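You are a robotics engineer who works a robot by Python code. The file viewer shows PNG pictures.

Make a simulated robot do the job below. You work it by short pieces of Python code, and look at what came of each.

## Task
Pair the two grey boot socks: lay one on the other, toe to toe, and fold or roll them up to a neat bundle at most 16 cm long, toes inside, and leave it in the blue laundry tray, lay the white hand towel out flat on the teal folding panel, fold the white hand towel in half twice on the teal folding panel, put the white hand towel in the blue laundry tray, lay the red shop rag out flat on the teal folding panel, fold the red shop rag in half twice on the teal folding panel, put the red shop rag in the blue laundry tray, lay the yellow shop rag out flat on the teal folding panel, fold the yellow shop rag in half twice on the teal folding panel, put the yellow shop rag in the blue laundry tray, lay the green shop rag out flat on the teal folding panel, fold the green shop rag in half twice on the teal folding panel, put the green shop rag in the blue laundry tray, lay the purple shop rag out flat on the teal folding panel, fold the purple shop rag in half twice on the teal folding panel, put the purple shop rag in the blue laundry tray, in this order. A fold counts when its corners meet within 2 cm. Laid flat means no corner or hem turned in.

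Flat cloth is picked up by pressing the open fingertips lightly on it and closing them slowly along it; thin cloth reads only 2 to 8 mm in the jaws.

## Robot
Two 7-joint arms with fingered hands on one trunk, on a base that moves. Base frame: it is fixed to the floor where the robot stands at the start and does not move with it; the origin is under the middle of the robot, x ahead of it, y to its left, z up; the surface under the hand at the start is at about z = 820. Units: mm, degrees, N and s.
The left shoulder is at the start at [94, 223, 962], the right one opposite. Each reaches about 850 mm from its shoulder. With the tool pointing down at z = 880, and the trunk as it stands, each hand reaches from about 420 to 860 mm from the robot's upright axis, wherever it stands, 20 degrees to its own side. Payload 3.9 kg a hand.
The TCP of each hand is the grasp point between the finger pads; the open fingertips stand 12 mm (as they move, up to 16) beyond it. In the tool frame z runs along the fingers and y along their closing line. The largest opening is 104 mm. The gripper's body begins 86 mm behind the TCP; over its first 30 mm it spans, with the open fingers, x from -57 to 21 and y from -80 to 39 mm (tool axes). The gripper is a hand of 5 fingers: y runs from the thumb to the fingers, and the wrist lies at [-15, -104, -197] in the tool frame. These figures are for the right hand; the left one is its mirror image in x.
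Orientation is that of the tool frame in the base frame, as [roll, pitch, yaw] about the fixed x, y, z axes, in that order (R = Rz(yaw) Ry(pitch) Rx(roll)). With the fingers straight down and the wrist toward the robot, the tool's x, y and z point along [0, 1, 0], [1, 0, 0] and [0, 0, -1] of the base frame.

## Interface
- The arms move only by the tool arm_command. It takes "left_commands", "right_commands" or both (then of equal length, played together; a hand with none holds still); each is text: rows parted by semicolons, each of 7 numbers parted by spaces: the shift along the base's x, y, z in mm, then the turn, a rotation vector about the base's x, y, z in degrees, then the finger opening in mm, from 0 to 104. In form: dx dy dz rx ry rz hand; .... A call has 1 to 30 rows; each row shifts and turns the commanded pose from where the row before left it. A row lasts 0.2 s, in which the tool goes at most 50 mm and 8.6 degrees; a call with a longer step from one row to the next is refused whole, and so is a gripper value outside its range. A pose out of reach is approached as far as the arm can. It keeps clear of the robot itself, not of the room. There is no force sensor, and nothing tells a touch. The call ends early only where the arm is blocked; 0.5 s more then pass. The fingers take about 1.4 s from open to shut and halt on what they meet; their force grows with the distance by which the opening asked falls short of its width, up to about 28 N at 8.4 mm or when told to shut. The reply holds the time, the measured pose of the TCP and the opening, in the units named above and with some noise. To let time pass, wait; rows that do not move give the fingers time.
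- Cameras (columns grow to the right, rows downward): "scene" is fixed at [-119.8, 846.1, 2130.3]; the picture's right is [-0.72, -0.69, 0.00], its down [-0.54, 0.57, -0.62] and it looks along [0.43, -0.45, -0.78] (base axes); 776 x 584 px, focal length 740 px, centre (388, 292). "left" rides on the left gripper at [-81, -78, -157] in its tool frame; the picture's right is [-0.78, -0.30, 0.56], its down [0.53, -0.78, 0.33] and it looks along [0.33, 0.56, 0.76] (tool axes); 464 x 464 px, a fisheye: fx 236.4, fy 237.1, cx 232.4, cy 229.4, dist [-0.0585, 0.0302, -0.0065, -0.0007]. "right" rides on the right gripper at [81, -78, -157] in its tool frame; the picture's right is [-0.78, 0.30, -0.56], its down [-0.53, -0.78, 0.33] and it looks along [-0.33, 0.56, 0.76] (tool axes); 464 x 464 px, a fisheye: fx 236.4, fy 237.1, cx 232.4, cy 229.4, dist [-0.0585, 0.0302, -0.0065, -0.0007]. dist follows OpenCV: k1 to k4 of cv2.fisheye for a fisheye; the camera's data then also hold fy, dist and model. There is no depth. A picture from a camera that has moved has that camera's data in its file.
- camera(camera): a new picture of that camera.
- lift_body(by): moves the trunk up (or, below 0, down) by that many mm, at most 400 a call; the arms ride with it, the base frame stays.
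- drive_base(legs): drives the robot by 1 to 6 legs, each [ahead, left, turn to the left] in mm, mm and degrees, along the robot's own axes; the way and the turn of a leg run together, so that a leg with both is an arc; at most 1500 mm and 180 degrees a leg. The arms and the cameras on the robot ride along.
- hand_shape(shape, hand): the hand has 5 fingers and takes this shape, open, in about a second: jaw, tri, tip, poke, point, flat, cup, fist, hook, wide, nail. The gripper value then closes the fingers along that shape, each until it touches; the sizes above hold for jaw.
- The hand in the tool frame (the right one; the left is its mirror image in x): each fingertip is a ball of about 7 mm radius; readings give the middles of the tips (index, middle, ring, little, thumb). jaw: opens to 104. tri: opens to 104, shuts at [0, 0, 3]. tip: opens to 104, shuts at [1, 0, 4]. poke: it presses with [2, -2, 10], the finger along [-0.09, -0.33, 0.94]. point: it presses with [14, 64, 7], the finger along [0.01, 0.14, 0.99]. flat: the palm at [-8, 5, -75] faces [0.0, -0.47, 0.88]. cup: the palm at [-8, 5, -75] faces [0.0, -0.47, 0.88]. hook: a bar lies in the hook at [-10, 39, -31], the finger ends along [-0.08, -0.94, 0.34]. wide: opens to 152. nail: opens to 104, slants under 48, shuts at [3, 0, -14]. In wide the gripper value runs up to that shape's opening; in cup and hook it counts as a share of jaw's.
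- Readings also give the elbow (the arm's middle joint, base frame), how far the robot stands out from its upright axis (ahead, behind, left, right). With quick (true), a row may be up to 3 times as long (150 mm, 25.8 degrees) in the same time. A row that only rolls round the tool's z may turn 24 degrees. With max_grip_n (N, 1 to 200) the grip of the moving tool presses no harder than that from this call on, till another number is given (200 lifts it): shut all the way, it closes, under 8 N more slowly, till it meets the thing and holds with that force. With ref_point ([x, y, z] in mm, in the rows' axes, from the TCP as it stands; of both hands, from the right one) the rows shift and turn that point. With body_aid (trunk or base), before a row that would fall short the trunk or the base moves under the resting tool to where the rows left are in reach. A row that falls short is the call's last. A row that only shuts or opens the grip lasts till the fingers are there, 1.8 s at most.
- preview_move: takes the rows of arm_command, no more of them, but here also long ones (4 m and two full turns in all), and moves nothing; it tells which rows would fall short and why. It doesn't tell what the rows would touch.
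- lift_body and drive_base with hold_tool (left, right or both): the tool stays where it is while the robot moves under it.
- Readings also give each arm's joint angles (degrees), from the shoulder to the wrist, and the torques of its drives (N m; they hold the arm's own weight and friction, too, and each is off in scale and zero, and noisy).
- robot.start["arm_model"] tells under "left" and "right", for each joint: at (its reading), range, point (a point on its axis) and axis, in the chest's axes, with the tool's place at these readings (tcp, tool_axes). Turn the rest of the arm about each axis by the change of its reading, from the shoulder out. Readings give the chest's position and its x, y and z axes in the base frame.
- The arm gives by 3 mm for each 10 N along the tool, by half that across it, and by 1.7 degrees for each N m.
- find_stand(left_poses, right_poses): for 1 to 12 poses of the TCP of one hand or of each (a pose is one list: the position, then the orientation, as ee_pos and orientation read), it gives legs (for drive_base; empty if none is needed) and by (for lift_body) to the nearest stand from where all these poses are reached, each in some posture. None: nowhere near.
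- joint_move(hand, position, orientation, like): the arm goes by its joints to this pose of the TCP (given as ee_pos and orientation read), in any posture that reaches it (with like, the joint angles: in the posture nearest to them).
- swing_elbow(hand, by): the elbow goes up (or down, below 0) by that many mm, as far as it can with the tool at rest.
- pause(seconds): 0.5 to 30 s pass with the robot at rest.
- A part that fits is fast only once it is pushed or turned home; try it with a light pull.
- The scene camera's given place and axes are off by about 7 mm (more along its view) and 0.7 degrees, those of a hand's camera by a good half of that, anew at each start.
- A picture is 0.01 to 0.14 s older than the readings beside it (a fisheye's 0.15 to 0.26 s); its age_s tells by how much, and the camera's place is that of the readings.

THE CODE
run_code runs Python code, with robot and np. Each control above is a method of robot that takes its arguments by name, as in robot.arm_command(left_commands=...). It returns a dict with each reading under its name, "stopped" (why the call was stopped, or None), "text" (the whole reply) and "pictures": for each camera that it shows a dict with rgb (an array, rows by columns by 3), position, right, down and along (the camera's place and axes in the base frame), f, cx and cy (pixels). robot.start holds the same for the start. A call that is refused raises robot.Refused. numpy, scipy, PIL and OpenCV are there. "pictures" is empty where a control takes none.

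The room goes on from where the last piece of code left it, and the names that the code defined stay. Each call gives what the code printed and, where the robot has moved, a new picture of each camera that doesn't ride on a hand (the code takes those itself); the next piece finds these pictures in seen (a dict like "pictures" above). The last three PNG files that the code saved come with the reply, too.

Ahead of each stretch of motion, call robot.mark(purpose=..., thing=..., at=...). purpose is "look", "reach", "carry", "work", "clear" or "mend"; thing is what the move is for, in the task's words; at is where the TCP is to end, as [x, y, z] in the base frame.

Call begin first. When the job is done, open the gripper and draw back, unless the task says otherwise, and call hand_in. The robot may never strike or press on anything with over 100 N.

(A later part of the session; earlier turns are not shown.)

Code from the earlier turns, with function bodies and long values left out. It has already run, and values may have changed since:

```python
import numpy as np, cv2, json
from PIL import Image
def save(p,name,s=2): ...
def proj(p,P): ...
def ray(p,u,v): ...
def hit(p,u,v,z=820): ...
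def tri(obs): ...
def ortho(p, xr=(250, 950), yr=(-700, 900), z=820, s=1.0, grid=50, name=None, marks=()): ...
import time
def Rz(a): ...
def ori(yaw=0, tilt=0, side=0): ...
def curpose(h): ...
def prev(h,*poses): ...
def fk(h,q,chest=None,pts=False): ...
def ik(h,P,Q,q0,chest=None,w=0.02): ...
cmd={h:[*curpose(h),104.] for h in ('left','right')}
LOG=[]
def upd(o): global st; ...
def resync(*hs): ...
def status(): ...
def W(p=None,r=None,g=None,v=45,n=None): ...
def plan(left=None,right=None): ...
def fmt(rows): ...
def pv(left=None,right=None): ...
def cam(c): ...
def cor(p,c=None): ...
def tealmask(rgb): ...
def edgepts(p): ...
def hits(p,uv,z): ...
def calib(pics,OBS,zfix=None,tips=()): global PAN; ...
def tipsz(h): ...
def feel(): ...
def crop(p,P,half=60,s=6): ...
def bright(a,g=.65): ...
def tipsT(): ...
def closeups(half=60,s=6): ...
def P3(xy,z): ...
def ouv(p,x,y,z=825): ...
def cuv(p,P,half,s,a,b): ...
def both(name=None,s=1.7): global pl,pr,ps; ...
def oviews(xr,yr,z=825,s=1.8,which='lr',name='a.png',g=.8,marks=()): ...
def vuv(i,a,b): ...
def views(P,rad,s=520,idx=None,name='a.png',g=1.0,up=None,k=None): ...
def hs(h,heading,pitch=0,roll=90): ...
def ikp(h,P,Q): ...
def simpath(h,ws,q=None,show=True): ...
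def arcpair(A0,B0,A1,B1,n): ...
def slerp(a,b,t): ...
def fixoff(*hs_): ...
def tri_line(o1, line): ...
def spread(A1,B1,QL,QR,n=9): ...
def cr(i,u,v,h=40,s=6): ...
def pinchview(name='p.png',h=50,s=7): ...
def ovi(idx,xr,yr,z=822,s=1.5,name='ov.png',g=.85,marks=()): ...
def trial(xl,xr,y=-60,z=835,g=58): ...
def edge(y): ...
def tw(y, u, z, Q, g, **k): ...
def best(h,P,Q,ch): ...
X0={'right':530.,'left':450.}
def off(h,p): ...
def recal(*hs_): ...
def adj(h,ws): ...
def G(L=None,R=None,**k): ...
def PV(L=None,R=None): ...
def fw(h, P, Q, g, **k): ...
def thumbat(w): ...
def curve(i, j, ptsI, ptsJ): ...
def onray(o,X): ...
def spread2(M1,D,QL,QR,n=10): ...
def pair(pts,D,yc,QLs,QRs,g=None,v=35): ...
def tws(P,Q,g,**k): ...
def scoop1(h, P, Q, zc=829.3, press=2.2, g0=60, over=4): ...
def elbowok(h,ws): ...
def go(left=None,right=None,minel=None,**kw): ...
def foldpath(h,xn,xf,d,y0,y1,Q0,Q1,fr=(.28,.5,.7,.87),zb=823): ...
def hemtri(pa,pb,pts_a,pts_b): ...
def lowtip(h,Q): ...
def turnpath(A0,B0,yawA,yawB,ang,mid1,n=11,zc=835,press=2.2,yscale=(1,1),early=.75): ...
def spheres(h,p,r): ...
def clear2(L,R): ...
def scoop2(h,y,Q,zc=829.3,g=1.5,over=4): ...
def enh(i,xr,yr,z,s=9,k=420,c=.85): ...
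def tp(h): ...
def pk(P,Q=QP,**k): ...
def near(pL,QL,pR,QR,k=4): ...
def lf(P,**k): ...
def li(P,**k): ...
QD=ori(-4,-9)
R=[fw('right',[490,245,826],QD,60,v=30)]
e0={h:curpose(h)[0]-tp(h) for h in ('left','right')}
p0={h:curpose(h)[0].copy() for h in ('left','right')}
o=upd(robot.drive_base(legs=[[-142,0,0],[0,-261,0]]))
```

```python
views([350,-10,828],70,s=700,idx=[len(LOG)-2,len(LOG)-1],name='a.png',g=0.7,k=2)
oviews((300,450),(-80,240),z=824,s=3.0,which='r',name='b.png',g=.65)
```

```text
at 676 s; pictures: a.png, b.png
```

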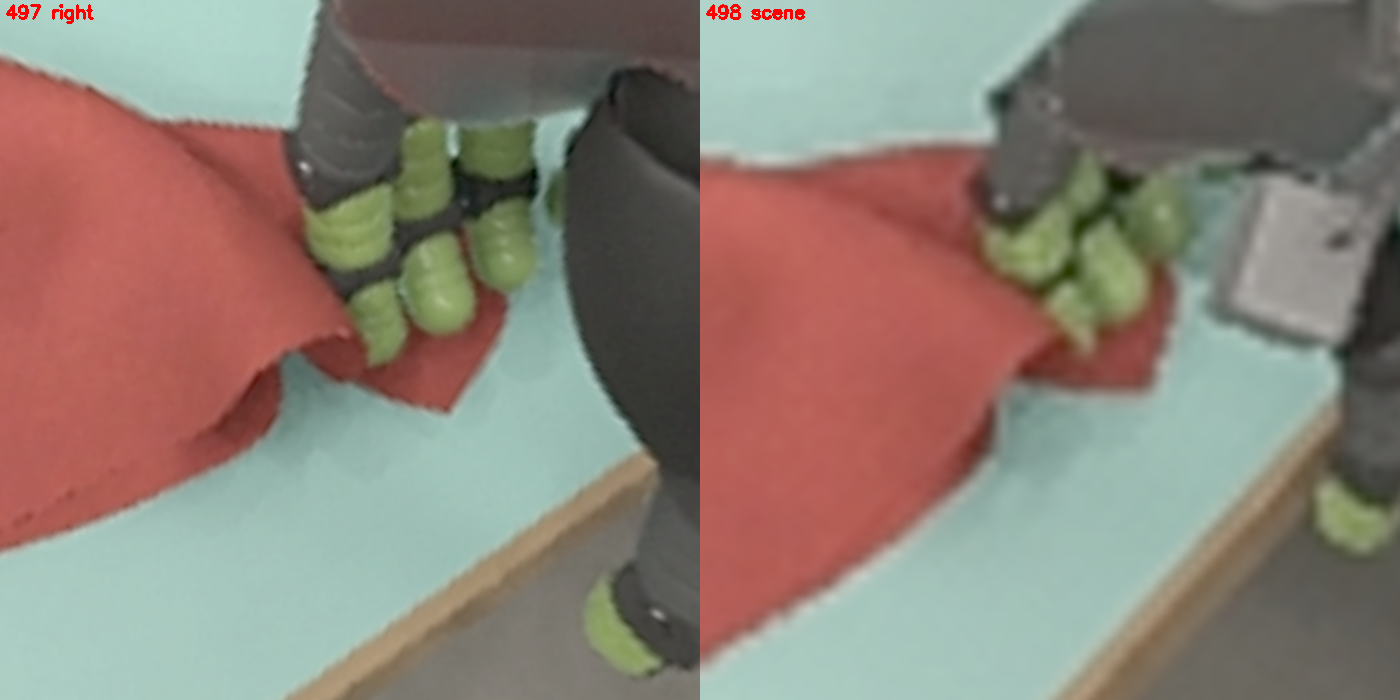

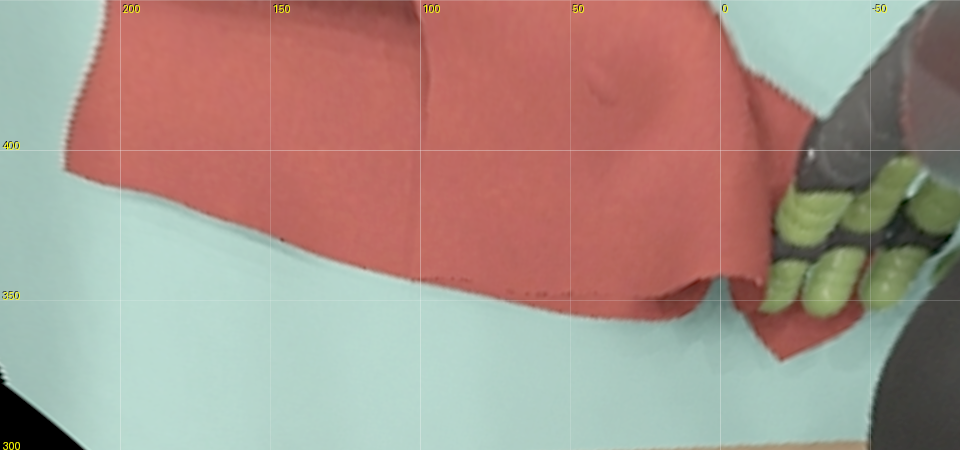

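```python
robot.mark(purpose='reach',thing='red shop rag',at=[392,212,836])
QA=ori(-33,-9)
L=[fw('left',[440,235,900],ori(-25,3),60,n=3),fw('left',[421,190,848],QA,60,n=3)]
print(PV(L,None),clear2(L,[W(n=1)]));G(L,None,quiet=True);recal('left');print(tipsz('left').round(1))
G([fw('left',[421,190,834],QA,60,n=2),fw('left',[421,190,826],QA,60,n=2),W(n=1)],[W(n=3),fw('right',[347,-23,826],QD,60,n=2)],quiet=True);feel();print(tp('left'),tp('right'))
robot.mark(purpose='work',thing='red shop rag',at=[310,205,836])
L=[fw('left',[338,196,826],ori(-20,-9),60,n=6)];R=[fw('right',[330,-40,826],ori(18,-9),60,n=6)]
print(PV(L,R),clear2(L,R));G(L,R,quiet=True);feel();print(tp('left'),tp('right'));both('b.png')
oviews((270,620),(-110,280),z=824,s=1.5,which='lrs',name='a.png',g=.7)
```

```text
left maxerr 0 min elbow z 994 min wrist z 1068 q [59, 35, -55, 99, 55, -79, 19] elbow [143.0, 480.0, 994.0] wrist [337.0, 259.0, 1068.0]
every row is in reach (55, 6)
[[414.5 179.5 846. ]
 [424.1 194.3 846.5]
 [434.  206.9 850.1]
 [445.2 218.6 861.7]
 [355.5 226.2 859.8]]
left cmdz 835.9 z 837.7 tips [821.3 821.3 824.9 836.5 833.9] gap 59.4 tq [12.89, 2.75, 5.49, 3.18, -0.14, 0.52, 0.03]
right cmdz 835.3 z 837.7 tips [822.1 821.3 825.3 836.1 833.9] gap 60.3 tq [10.02, 1.06, 5.49, 0.9, -0.16, -0.14, -0.06]
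[389.46194131 207.50014656 835.34375323] [311.28073531 -17.99616095 835.34375323]
left maxerr 0 min elbow z 968 min wrist z 1046 q [49, 40, -56, 119, 42, -87, 43] elbow [103.0, 503.0, 968.0] wrist [241.0, 245.0, 1046.0]
right maxerr 0 min elbow z 1092 min wrist z 1046 q [85, 47, -99, 121, 51, -66, 65] elbow [138.0, -368.0, 1103.0] wrist [231.0, -85.0, 1046.0]
every row is in reach (55, 0)
left cmdz 835.1 z 837.9 tips [821.5 821.7 825.3 836.9 833.9] gap 59.5 tq [10.03, 2.79, 3.4, 2.87, 0.16, -0.28, 0.01]
right cmdz 835.2 z 838.5 tips [821.9 822.1 826.1 836.9 834.8] gap 61.0 tq [9.83, 2.38, 5.45, 0.77, -0.01, -0.07, -0.12]
[303.33358329 205.95709938 835.34375323] [295.00720338 -48.74119329 835.34375323]
at 682 s; pictures: scene, b.png, a.png
```

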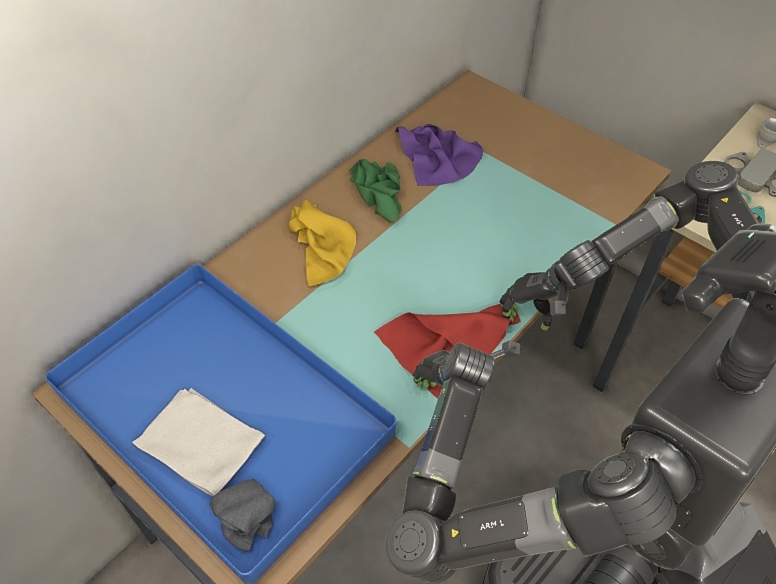

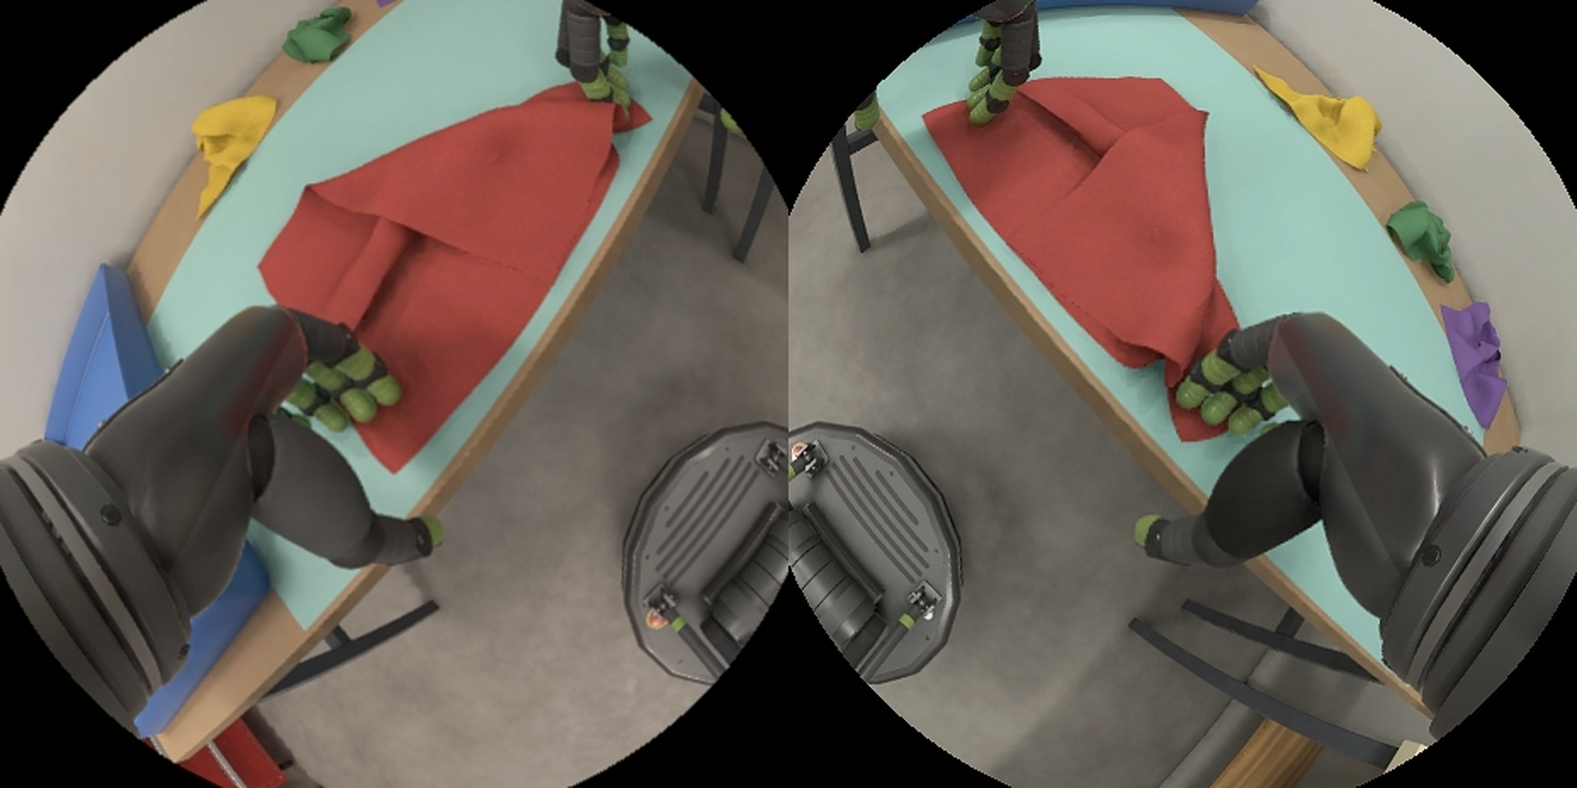

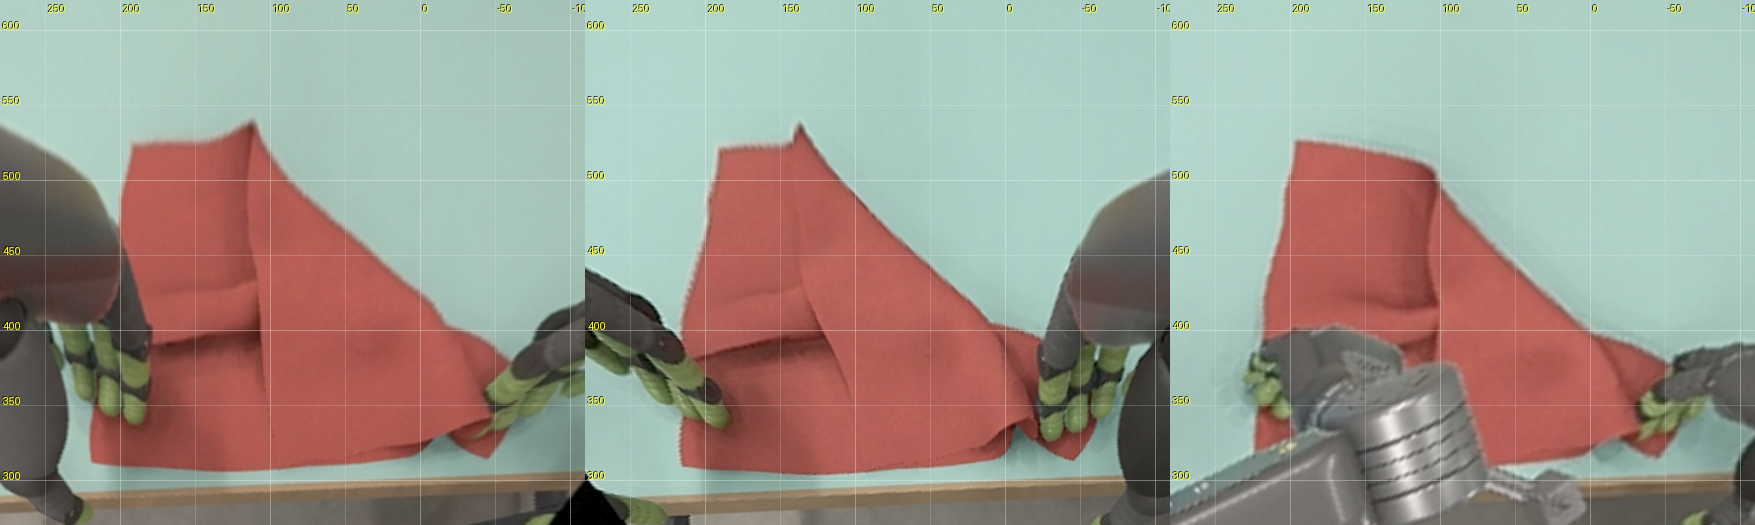

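```python
QSL=ori(-20,50);QSR=ori(15,50)
L=[W(n=3)]+[fw('left',[338-12*t,196,826-.3*t],slerp(ori(-20,-9),QSL,t),60+6*t,n=1) for t in np.arange(1,9)/8]
R=[fw('right',[328,-64,826],ori(26,-9),60,n=3)]+[fw('right',[328+3*t,-64+3*t,826+18*min(1,t*3)],slerp(ori(26,-9),QSR,t),60+6*t,n=1) for t in np.arange(1,9)/8]
print(PV(L,R),clear2(L,R));print([thumbat(w) for w in L[1::2]],edge(210),edge(-70))
G(L,R,quiet=True);recal('right');feel();print(tp('left'),tp('right'));both('b.png');print(tipsz('left').round(1),tipsz('right').round(1))
oviews((270,450),(-130,260),z=824,s=1.5,which='lrs',name='a.png',g=.7)
views([325,-55,828],60,s=600,name='c.png',g=0.7,k=3)
```

```text
left maxerr 0 min elbow z 890 min wrist z 844 q [-2, 42, -42, 119, -67, -30, 96] elbow [-101.0, 516.0, 890.0] wrist [98.0, 292.0, 844.0]
right maxerr 0 min elbow z 988 min wrist z 862 q [42, 57, -95, 123, -60, -64, 113] elbow [26.0, -404.0, 988.0] wrist [96.0, -137.0, 862.0]
every row is in reach (93, 0)
[array([265.4, 219.2, 828.4]), array([262.8, 219.1, 808.9]), array([264.9, 217.2, 789.7]), array([271.7, 213.7, 772.3])] 287.13 300.29
left cmdz 797.1 z 798.2 tips [820.4 820.1 822.3 831.  759. ] gap 66.7 tq [3.23, 4.93, 2.8, 5.78, -0.38, 0.08, 0.07]
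right cmdz 815.6 z 813.4 tips [834.7 834.9 837.8 842.3 773.6] gap 67.0 tq [7.16, 5.95, 5.43, 4.38, -1.02, -0.54, -0.06]
[298.39259198 203.38783033 797.37225767] [302.9 -66.  813.4]
[[323.4 189.2 827.4]
 [329.  205.4 827.1]
 [331.8 220.6 829.3]
 [329.2 238.8 838. ]
 [275.5 213.8 766. ]] [[ 329.1  -52.7  841.7]
 [ 333.7  -69.1  841.9]
 [ 335.   -86.7  844.8]
 [ 329.7 -102.3  849.3]
 [ 280.   -72.5  780.6]]
at 685 s; pictures: scene, b.png, a.png, c.png
```

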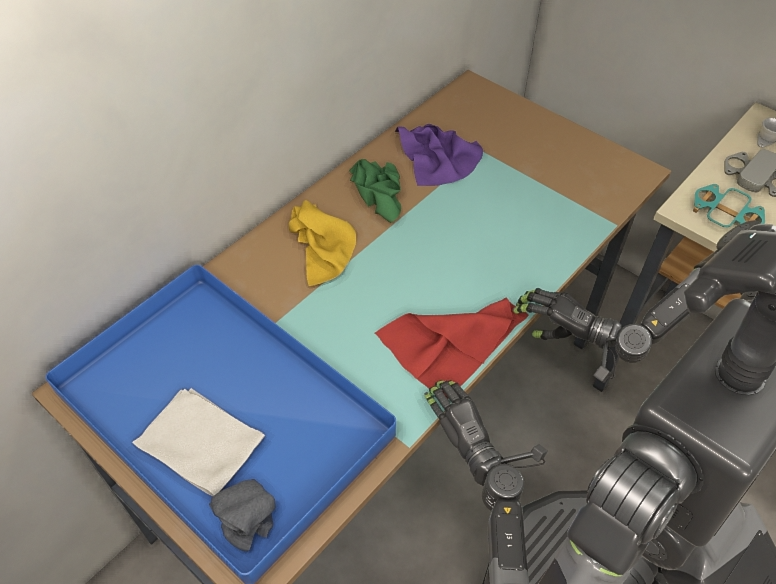

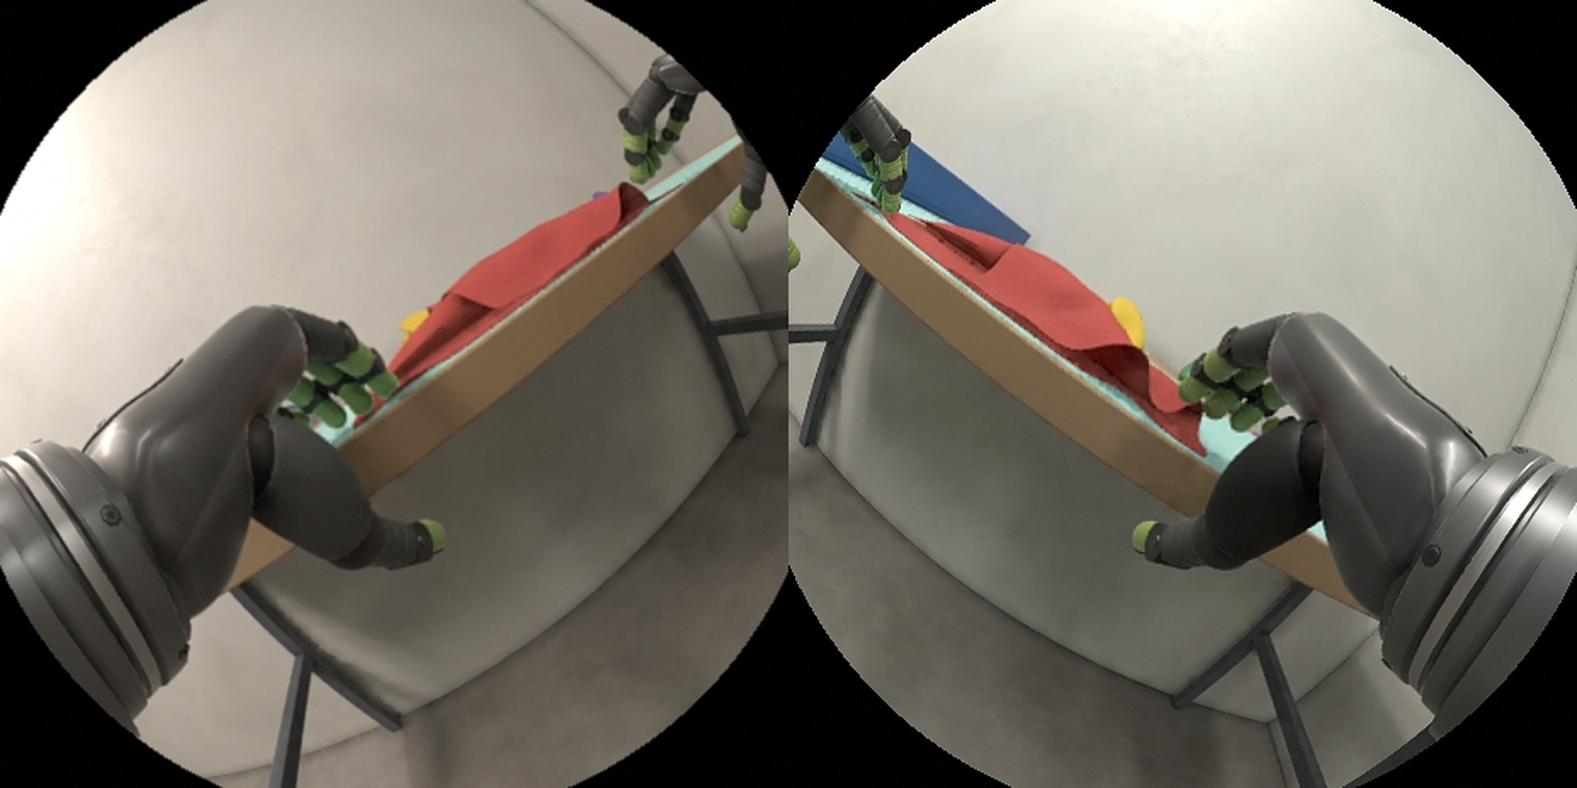

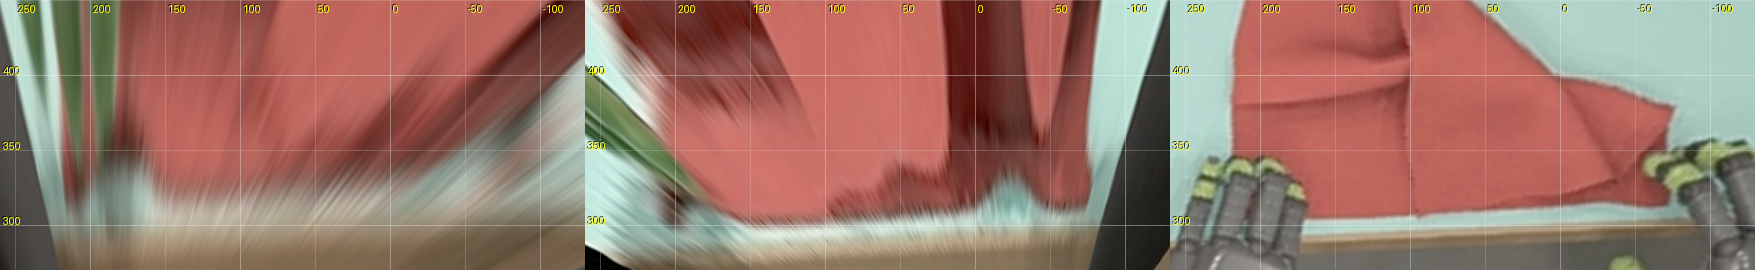

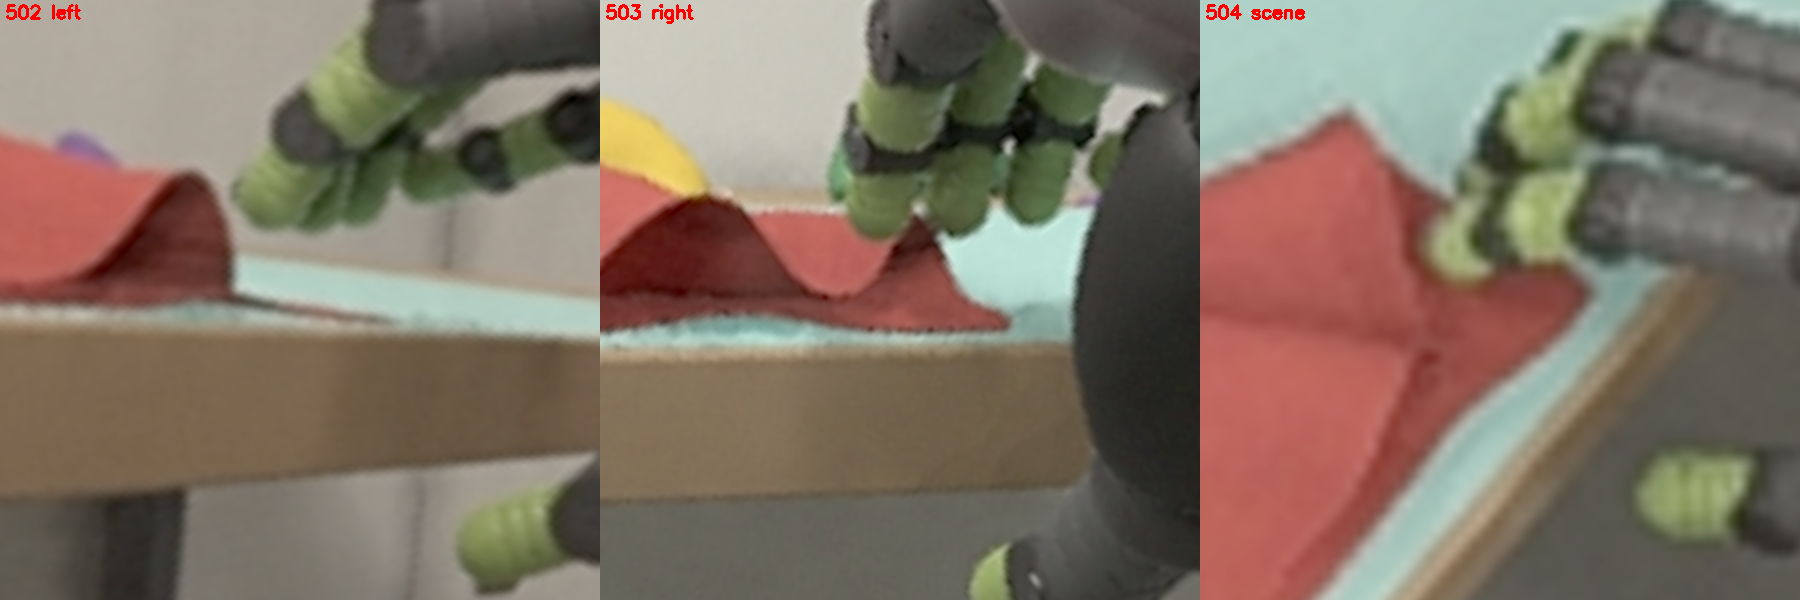

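```python
ZR=828.2
robot.mark(purpose='reach',thing='red shop rag',at=[290,-60,815])
yL=196;yR=-59
L=[W(n=2),fw('left',[326,yL,ZR-3.3],QSL,66,n=2),W(n=1),fw('left',[edge(yL)+4,yL,ZR-3.3],QSL,66,n=4)]
R=[fw('right',[336,yR,834],QSR,66,n=2),fw('right',[336,yR,ZR-3.3],QSR,66,n=2),W(n=1),fw('right',[edge(yR)+4,yR,ZR-3.3],QSR,66,n=4)]
G(L,R,quiet=True);feel();print(tp('left'),tp('right'));both('b.png');print(tipsz('left').round(1),tipsz('right').round(1))
n=len(LOG);views([295,-60,820],50,s=450,name='c.png',g=0.7,k=3);views([285,200,820],50,s=450,name='a.png',g=0.7,k=3)
Image.fromarray(np.vstack([np.array(Image.open('a.png')),np.array(Image.open('c.png'))])).save('c.png');import os;os.remove('a.png')
```

```text
left cmdz 796.0 z 798.6 tips [820.  819.9 822.7 831.2 759.3] gap 67.0 tq [1.46, 5.48, 1.87, 4.83, -0.17, 0.12, 0.05]
right cmdz 798.5 z 798.3 tips [820.2 820.  822.8 827.2 758.4] gap 67.1 tq [5.35, 5.68, 4.45, 4.6, -0.81, -0.48, -0.12]
[264.18059198 203.38783033 796.57225767] [275.62675466 -63.95357326 796.57225767]
[[287.8 190.  827. ]
 [292.4 206.5 826.9]
 [296.2 221.5 829.7]
 [293.6 239.7 838.2]
 [240.  214.3 766.3]] [[304.7 -48.6 827.2]
 [309.3 -64.5 827. ]
 [310.2 -82.8 829.8]
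 [304.9 -98.4 834.2]
 [255.3 -68.6 765.4]]
at 688 s; pictures: scene, b.png, c.png
```

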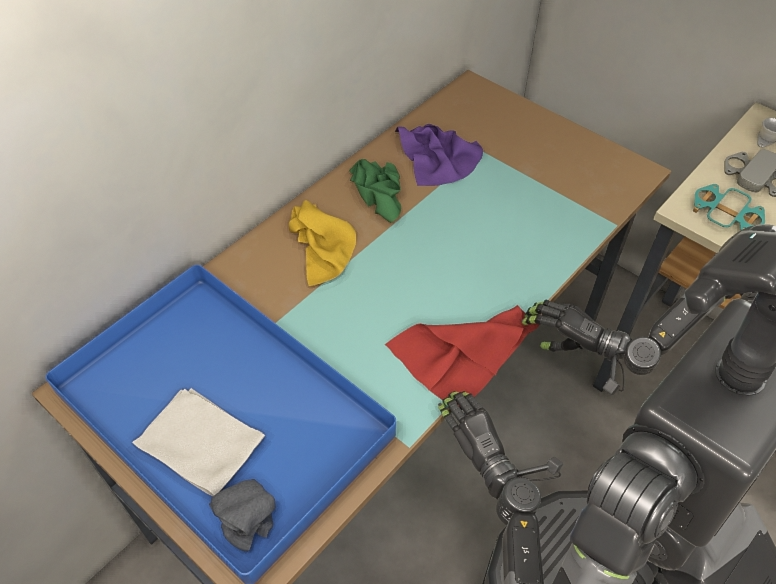

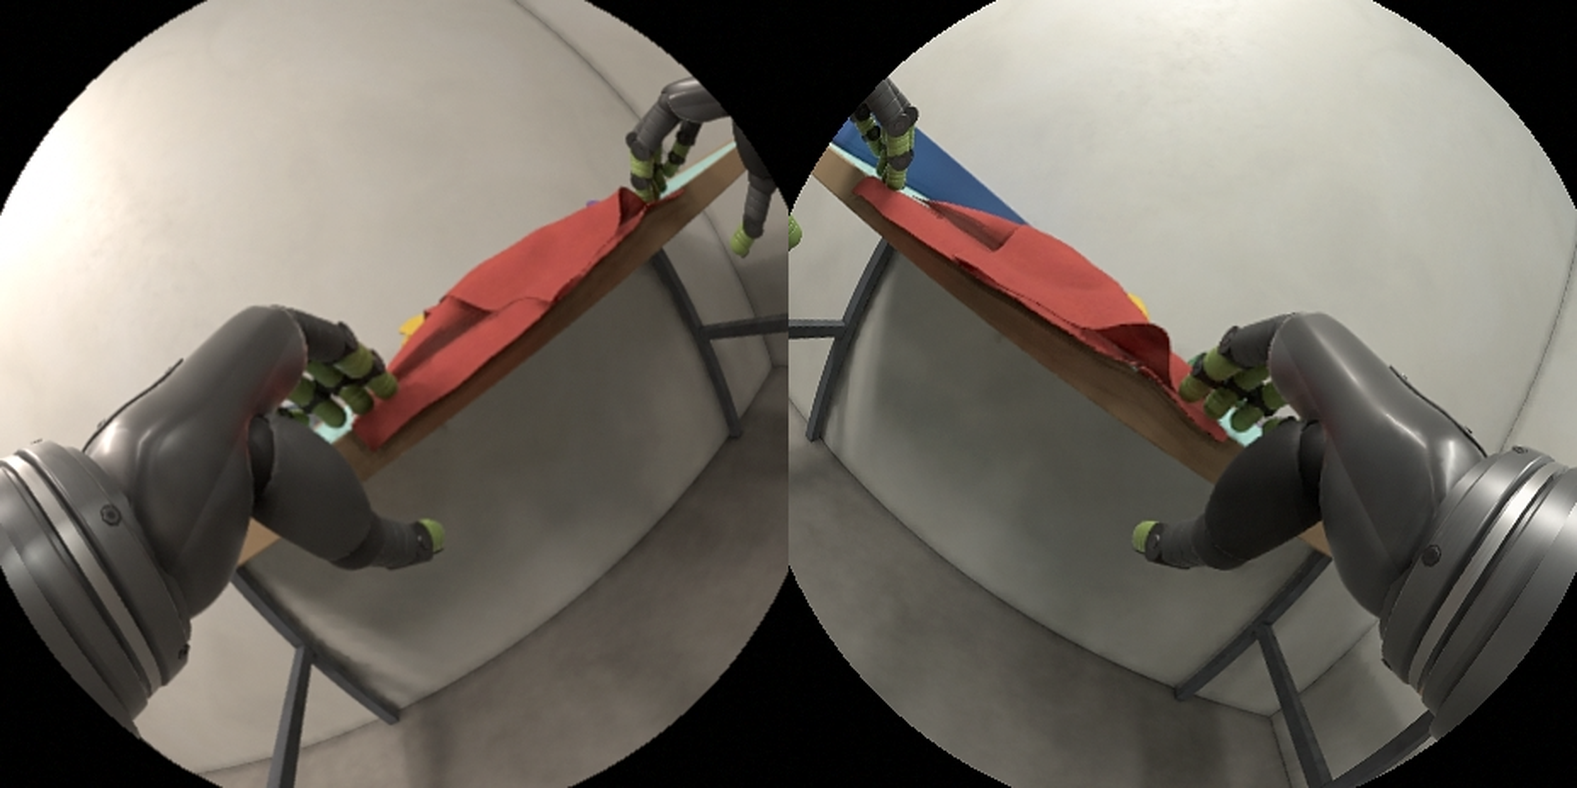

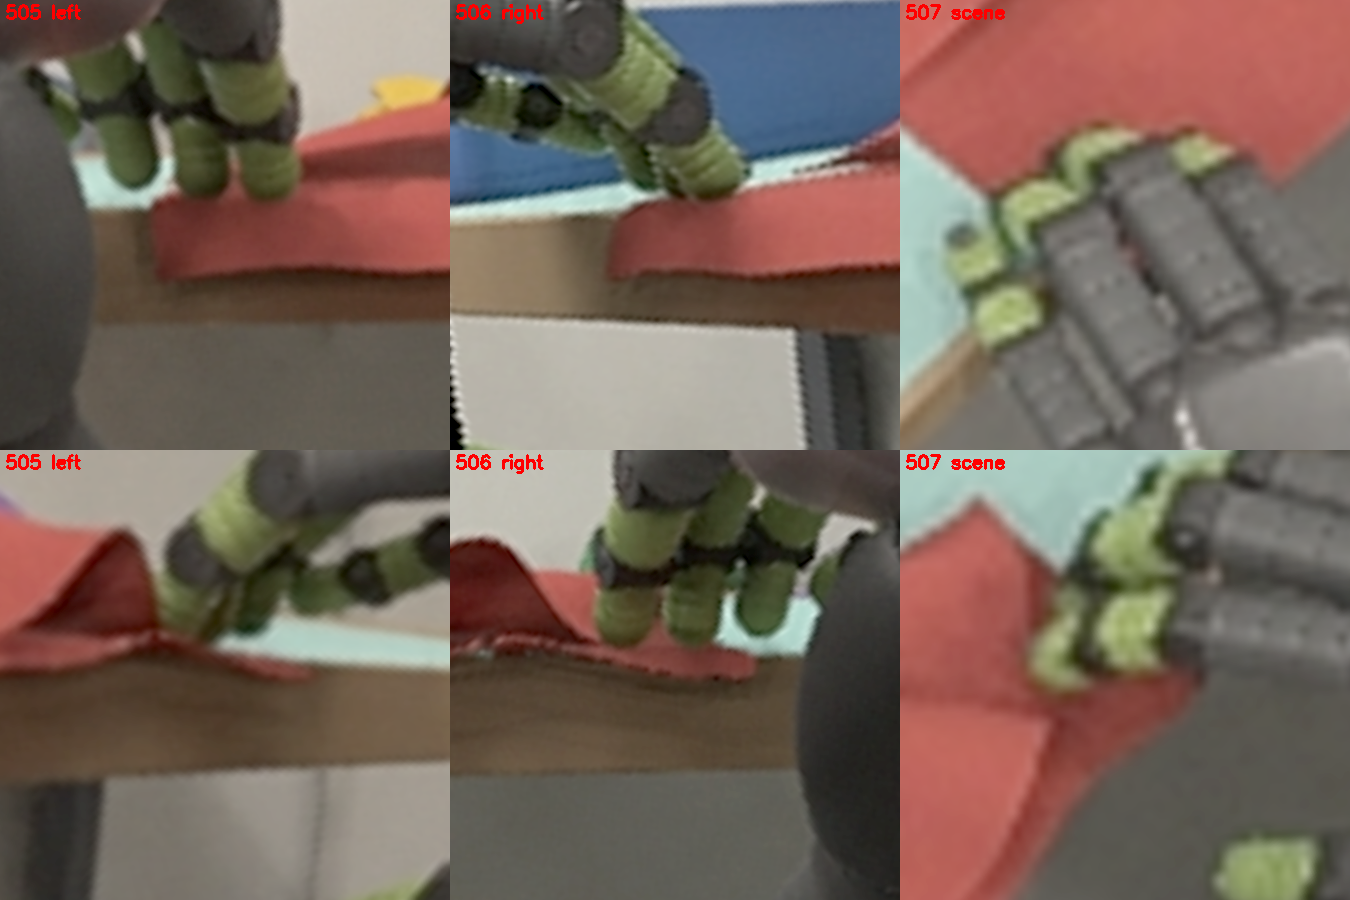

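```python
G([fw('left',[edge(yL)+10,yL,ZR-3.3],QSL,66,n=2)],None,quiet=True);both();print(tipsz('left').round(1))
views([285,200,820],50,s=600,name='a.png',g=0.7,k=3)
```

```text
[[291.1 187.6 827.1]
 [296.3 205.3 827.3]
 [301.1 219.7 830.5]
 [298.5 238.  839.1]
 [245.  212.7 767. ]]
at 690 s; pictures: scene, a.png
```

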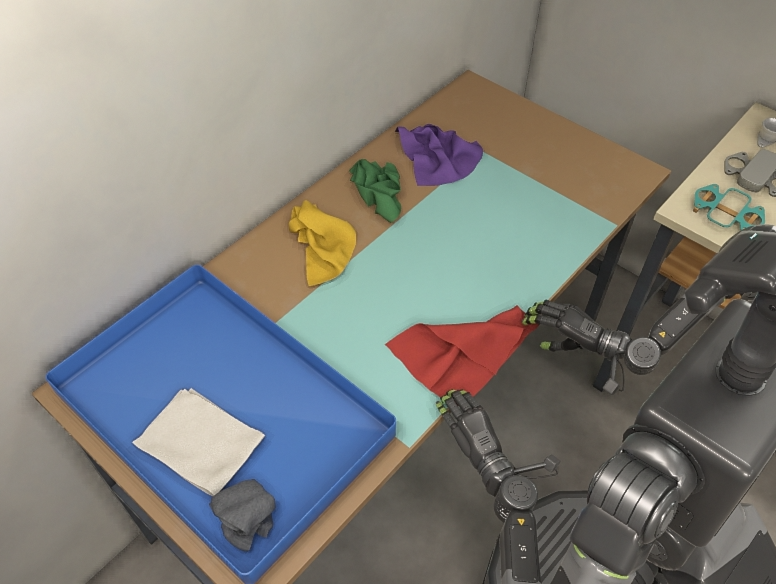

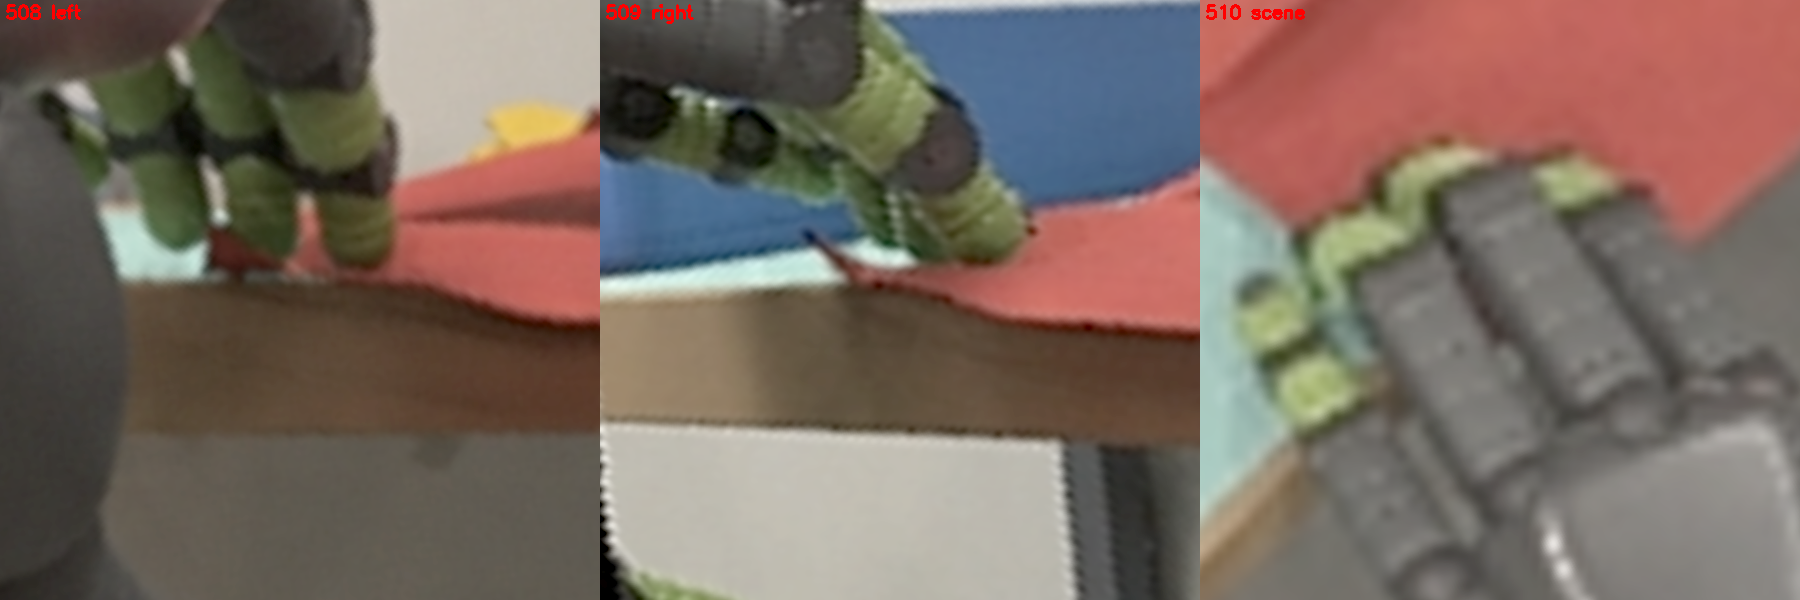

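```python
def scoop3(h,y,Q,zc=828.2,g=1.0,over=7):
    xe=edge(y)
    return [fw(h,[xe+over,y,zc-2.2],Q,28,n=2),fw(h,[xe+over-2,y,zc-1],Q,12,n=2),fw(h,[xe+.5,y,zc+6.5],Q,g,n=2),W(n=2)]
G(scoop3('left',yL,QSL,over=8),scoop3('right',yR,QSR,over=5),quiet=True,max_grip_n=12);status();tipsT();both();i1=len(LOG)-3
views([295,-60,830],40,s=450,name='c.png',g=0.7,k=3);views([285,200,830],40,s=450,name='a.png',g=0.7,k=3)
Image.fromarray(np.vstack([np.array(Image.open('a.png')),np.array(Image.open('c.png'))])).save('c.png');os.remove('a.png')
```

```text
left [279.7 198.3 832.1] err [-0.6  2.1  1.3] ang 0.2 gap 0.0 elbow [-107.0, 526.0, 897.0] q [-4, 44, -41, 127, -59, -33, 86]
right [292.1 -56.6 833.7] err [-0.2  1.9  0.3] ang 0.1 gap 0.0 elbow [26.0, -407.0, 988.0] q [42, 57, -95, 127, -59, -65, 108]
[[-5.1, 2.4, 3.3], [10.9, 1.0, 5.7], [26.9, -0.4, 0.7], [41.9, 2.6, -12.2], [0.7, -7.2, 3.9]] [[7.4, 3.4, 5.6], [-10.8, 1.8, 4.2], [-27.8, -0.5, 0.0], [-41.5, 1.6, -12.0], [-0.2, -8.4, 4.4]]
at 693 s; pictures: scene, c.png
```

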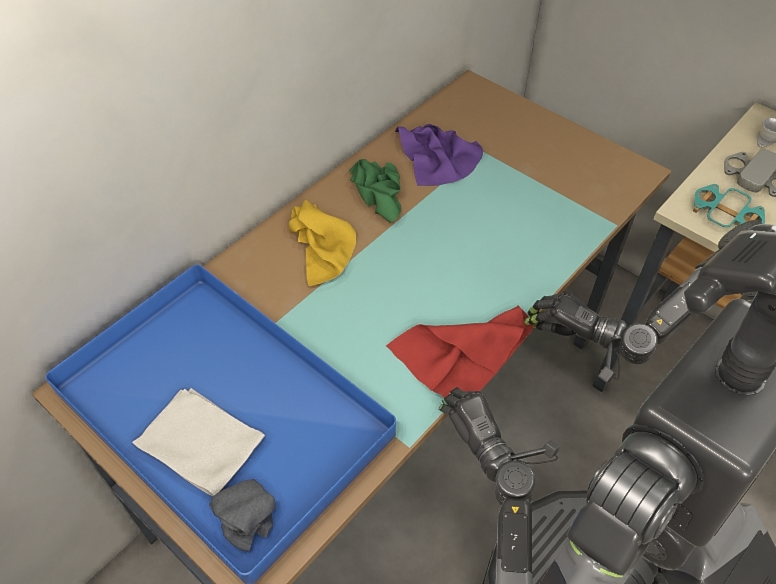

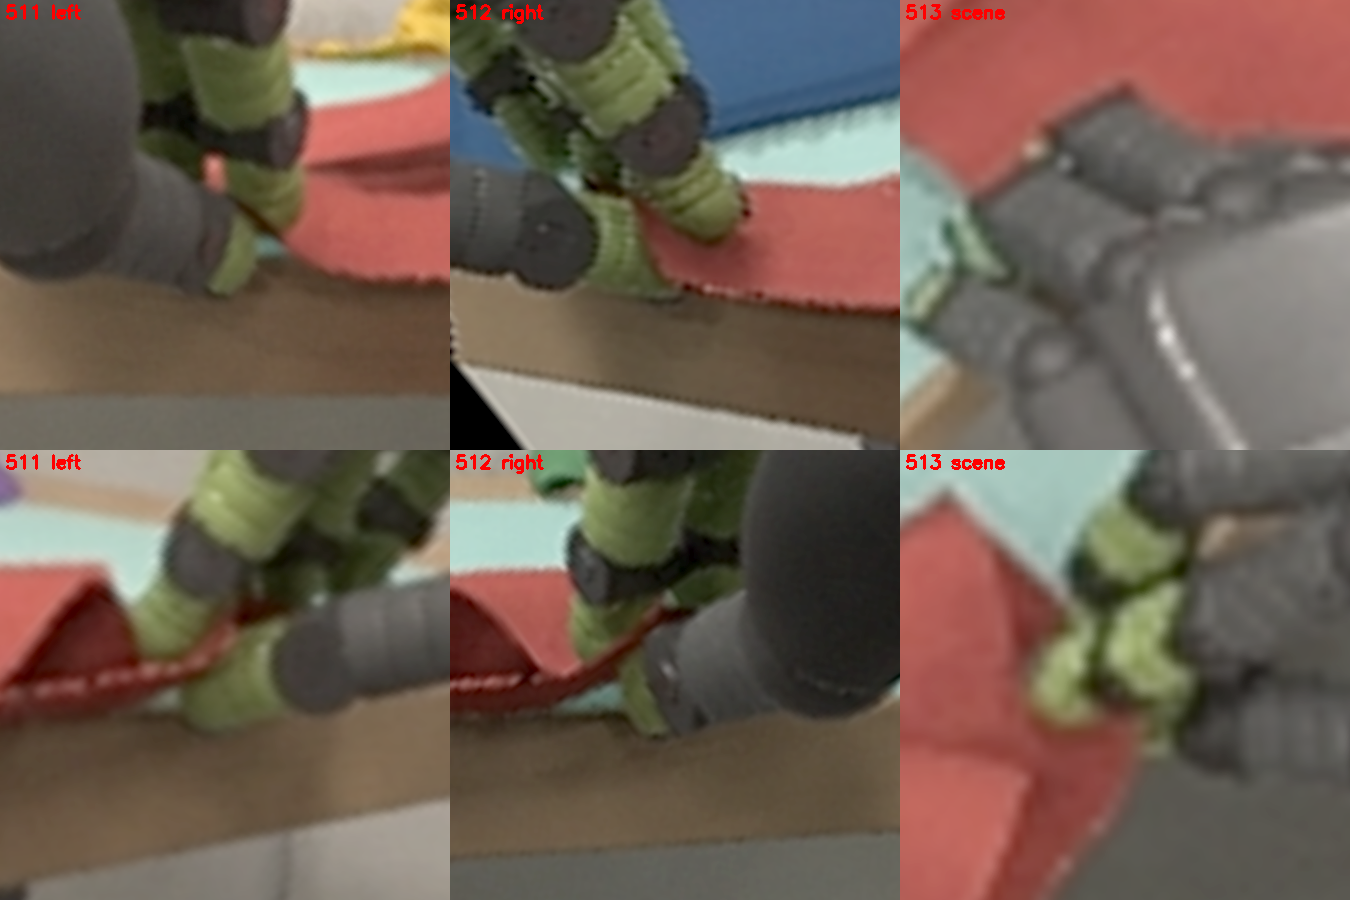

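```python
robot.mark(purpose='carry',thing='red shop rag',at=[610,83,1135])
QHL=ori(-20,35);QHR=ori(18,35)
L,R=pair([(305,880),(390,985),(500,1075),(610,1135)],255,72,[QSL,slerp(QSL,QHL,.4),slerp(QSL,QHL,.8),QHL],[QSR,slerp(QSR,QHR,.4),slerp(QSR,QHR,.8),QHR],v=40)
print(PV(L,R),clear2(L,R));G(L,R);time.sleep(.6);both('b.png')
views([620,85,990],220,s=600,name='a.png',g=0.8,k=3,up=[0,0,1])
```

```text
left maxerr 0 min elbow z 903 min wrist z 902 q [83, 28, -52, 75, 47, -50, 21] elbow [199.0, 447.0, 1102.0] wrist [422.0, 295.0, 1239.0]
right maxerr 0 min elbow z 1000 min wrist z 905 q [103, 31, -88, 71, 57, -35, 40] elbow [190.0, -294.0, 1192.0] wrist [431.0, -118.0, 1242.0]
every row is in reach (146, 13)
t=697.3 rows 14
left [ 605.1  215.4 1136.4] err [ 1.4  2.9 -1.2] ang 0.0 gap 0.0 elbow [199.0, 453.0, 1101.0] q [83, 30, -52, 76, 47, -50, 22]
right [ 616.   -41.9 1139.8] err [ 0.3  0.3 -0.3] ang 0.3 gap 0.0 elbow [191.0, -297.0, 1197.0] q [104, 32, -89, 72, 56, -34, 42]
at 699 s; pictures: scene, b.png, a.png
```

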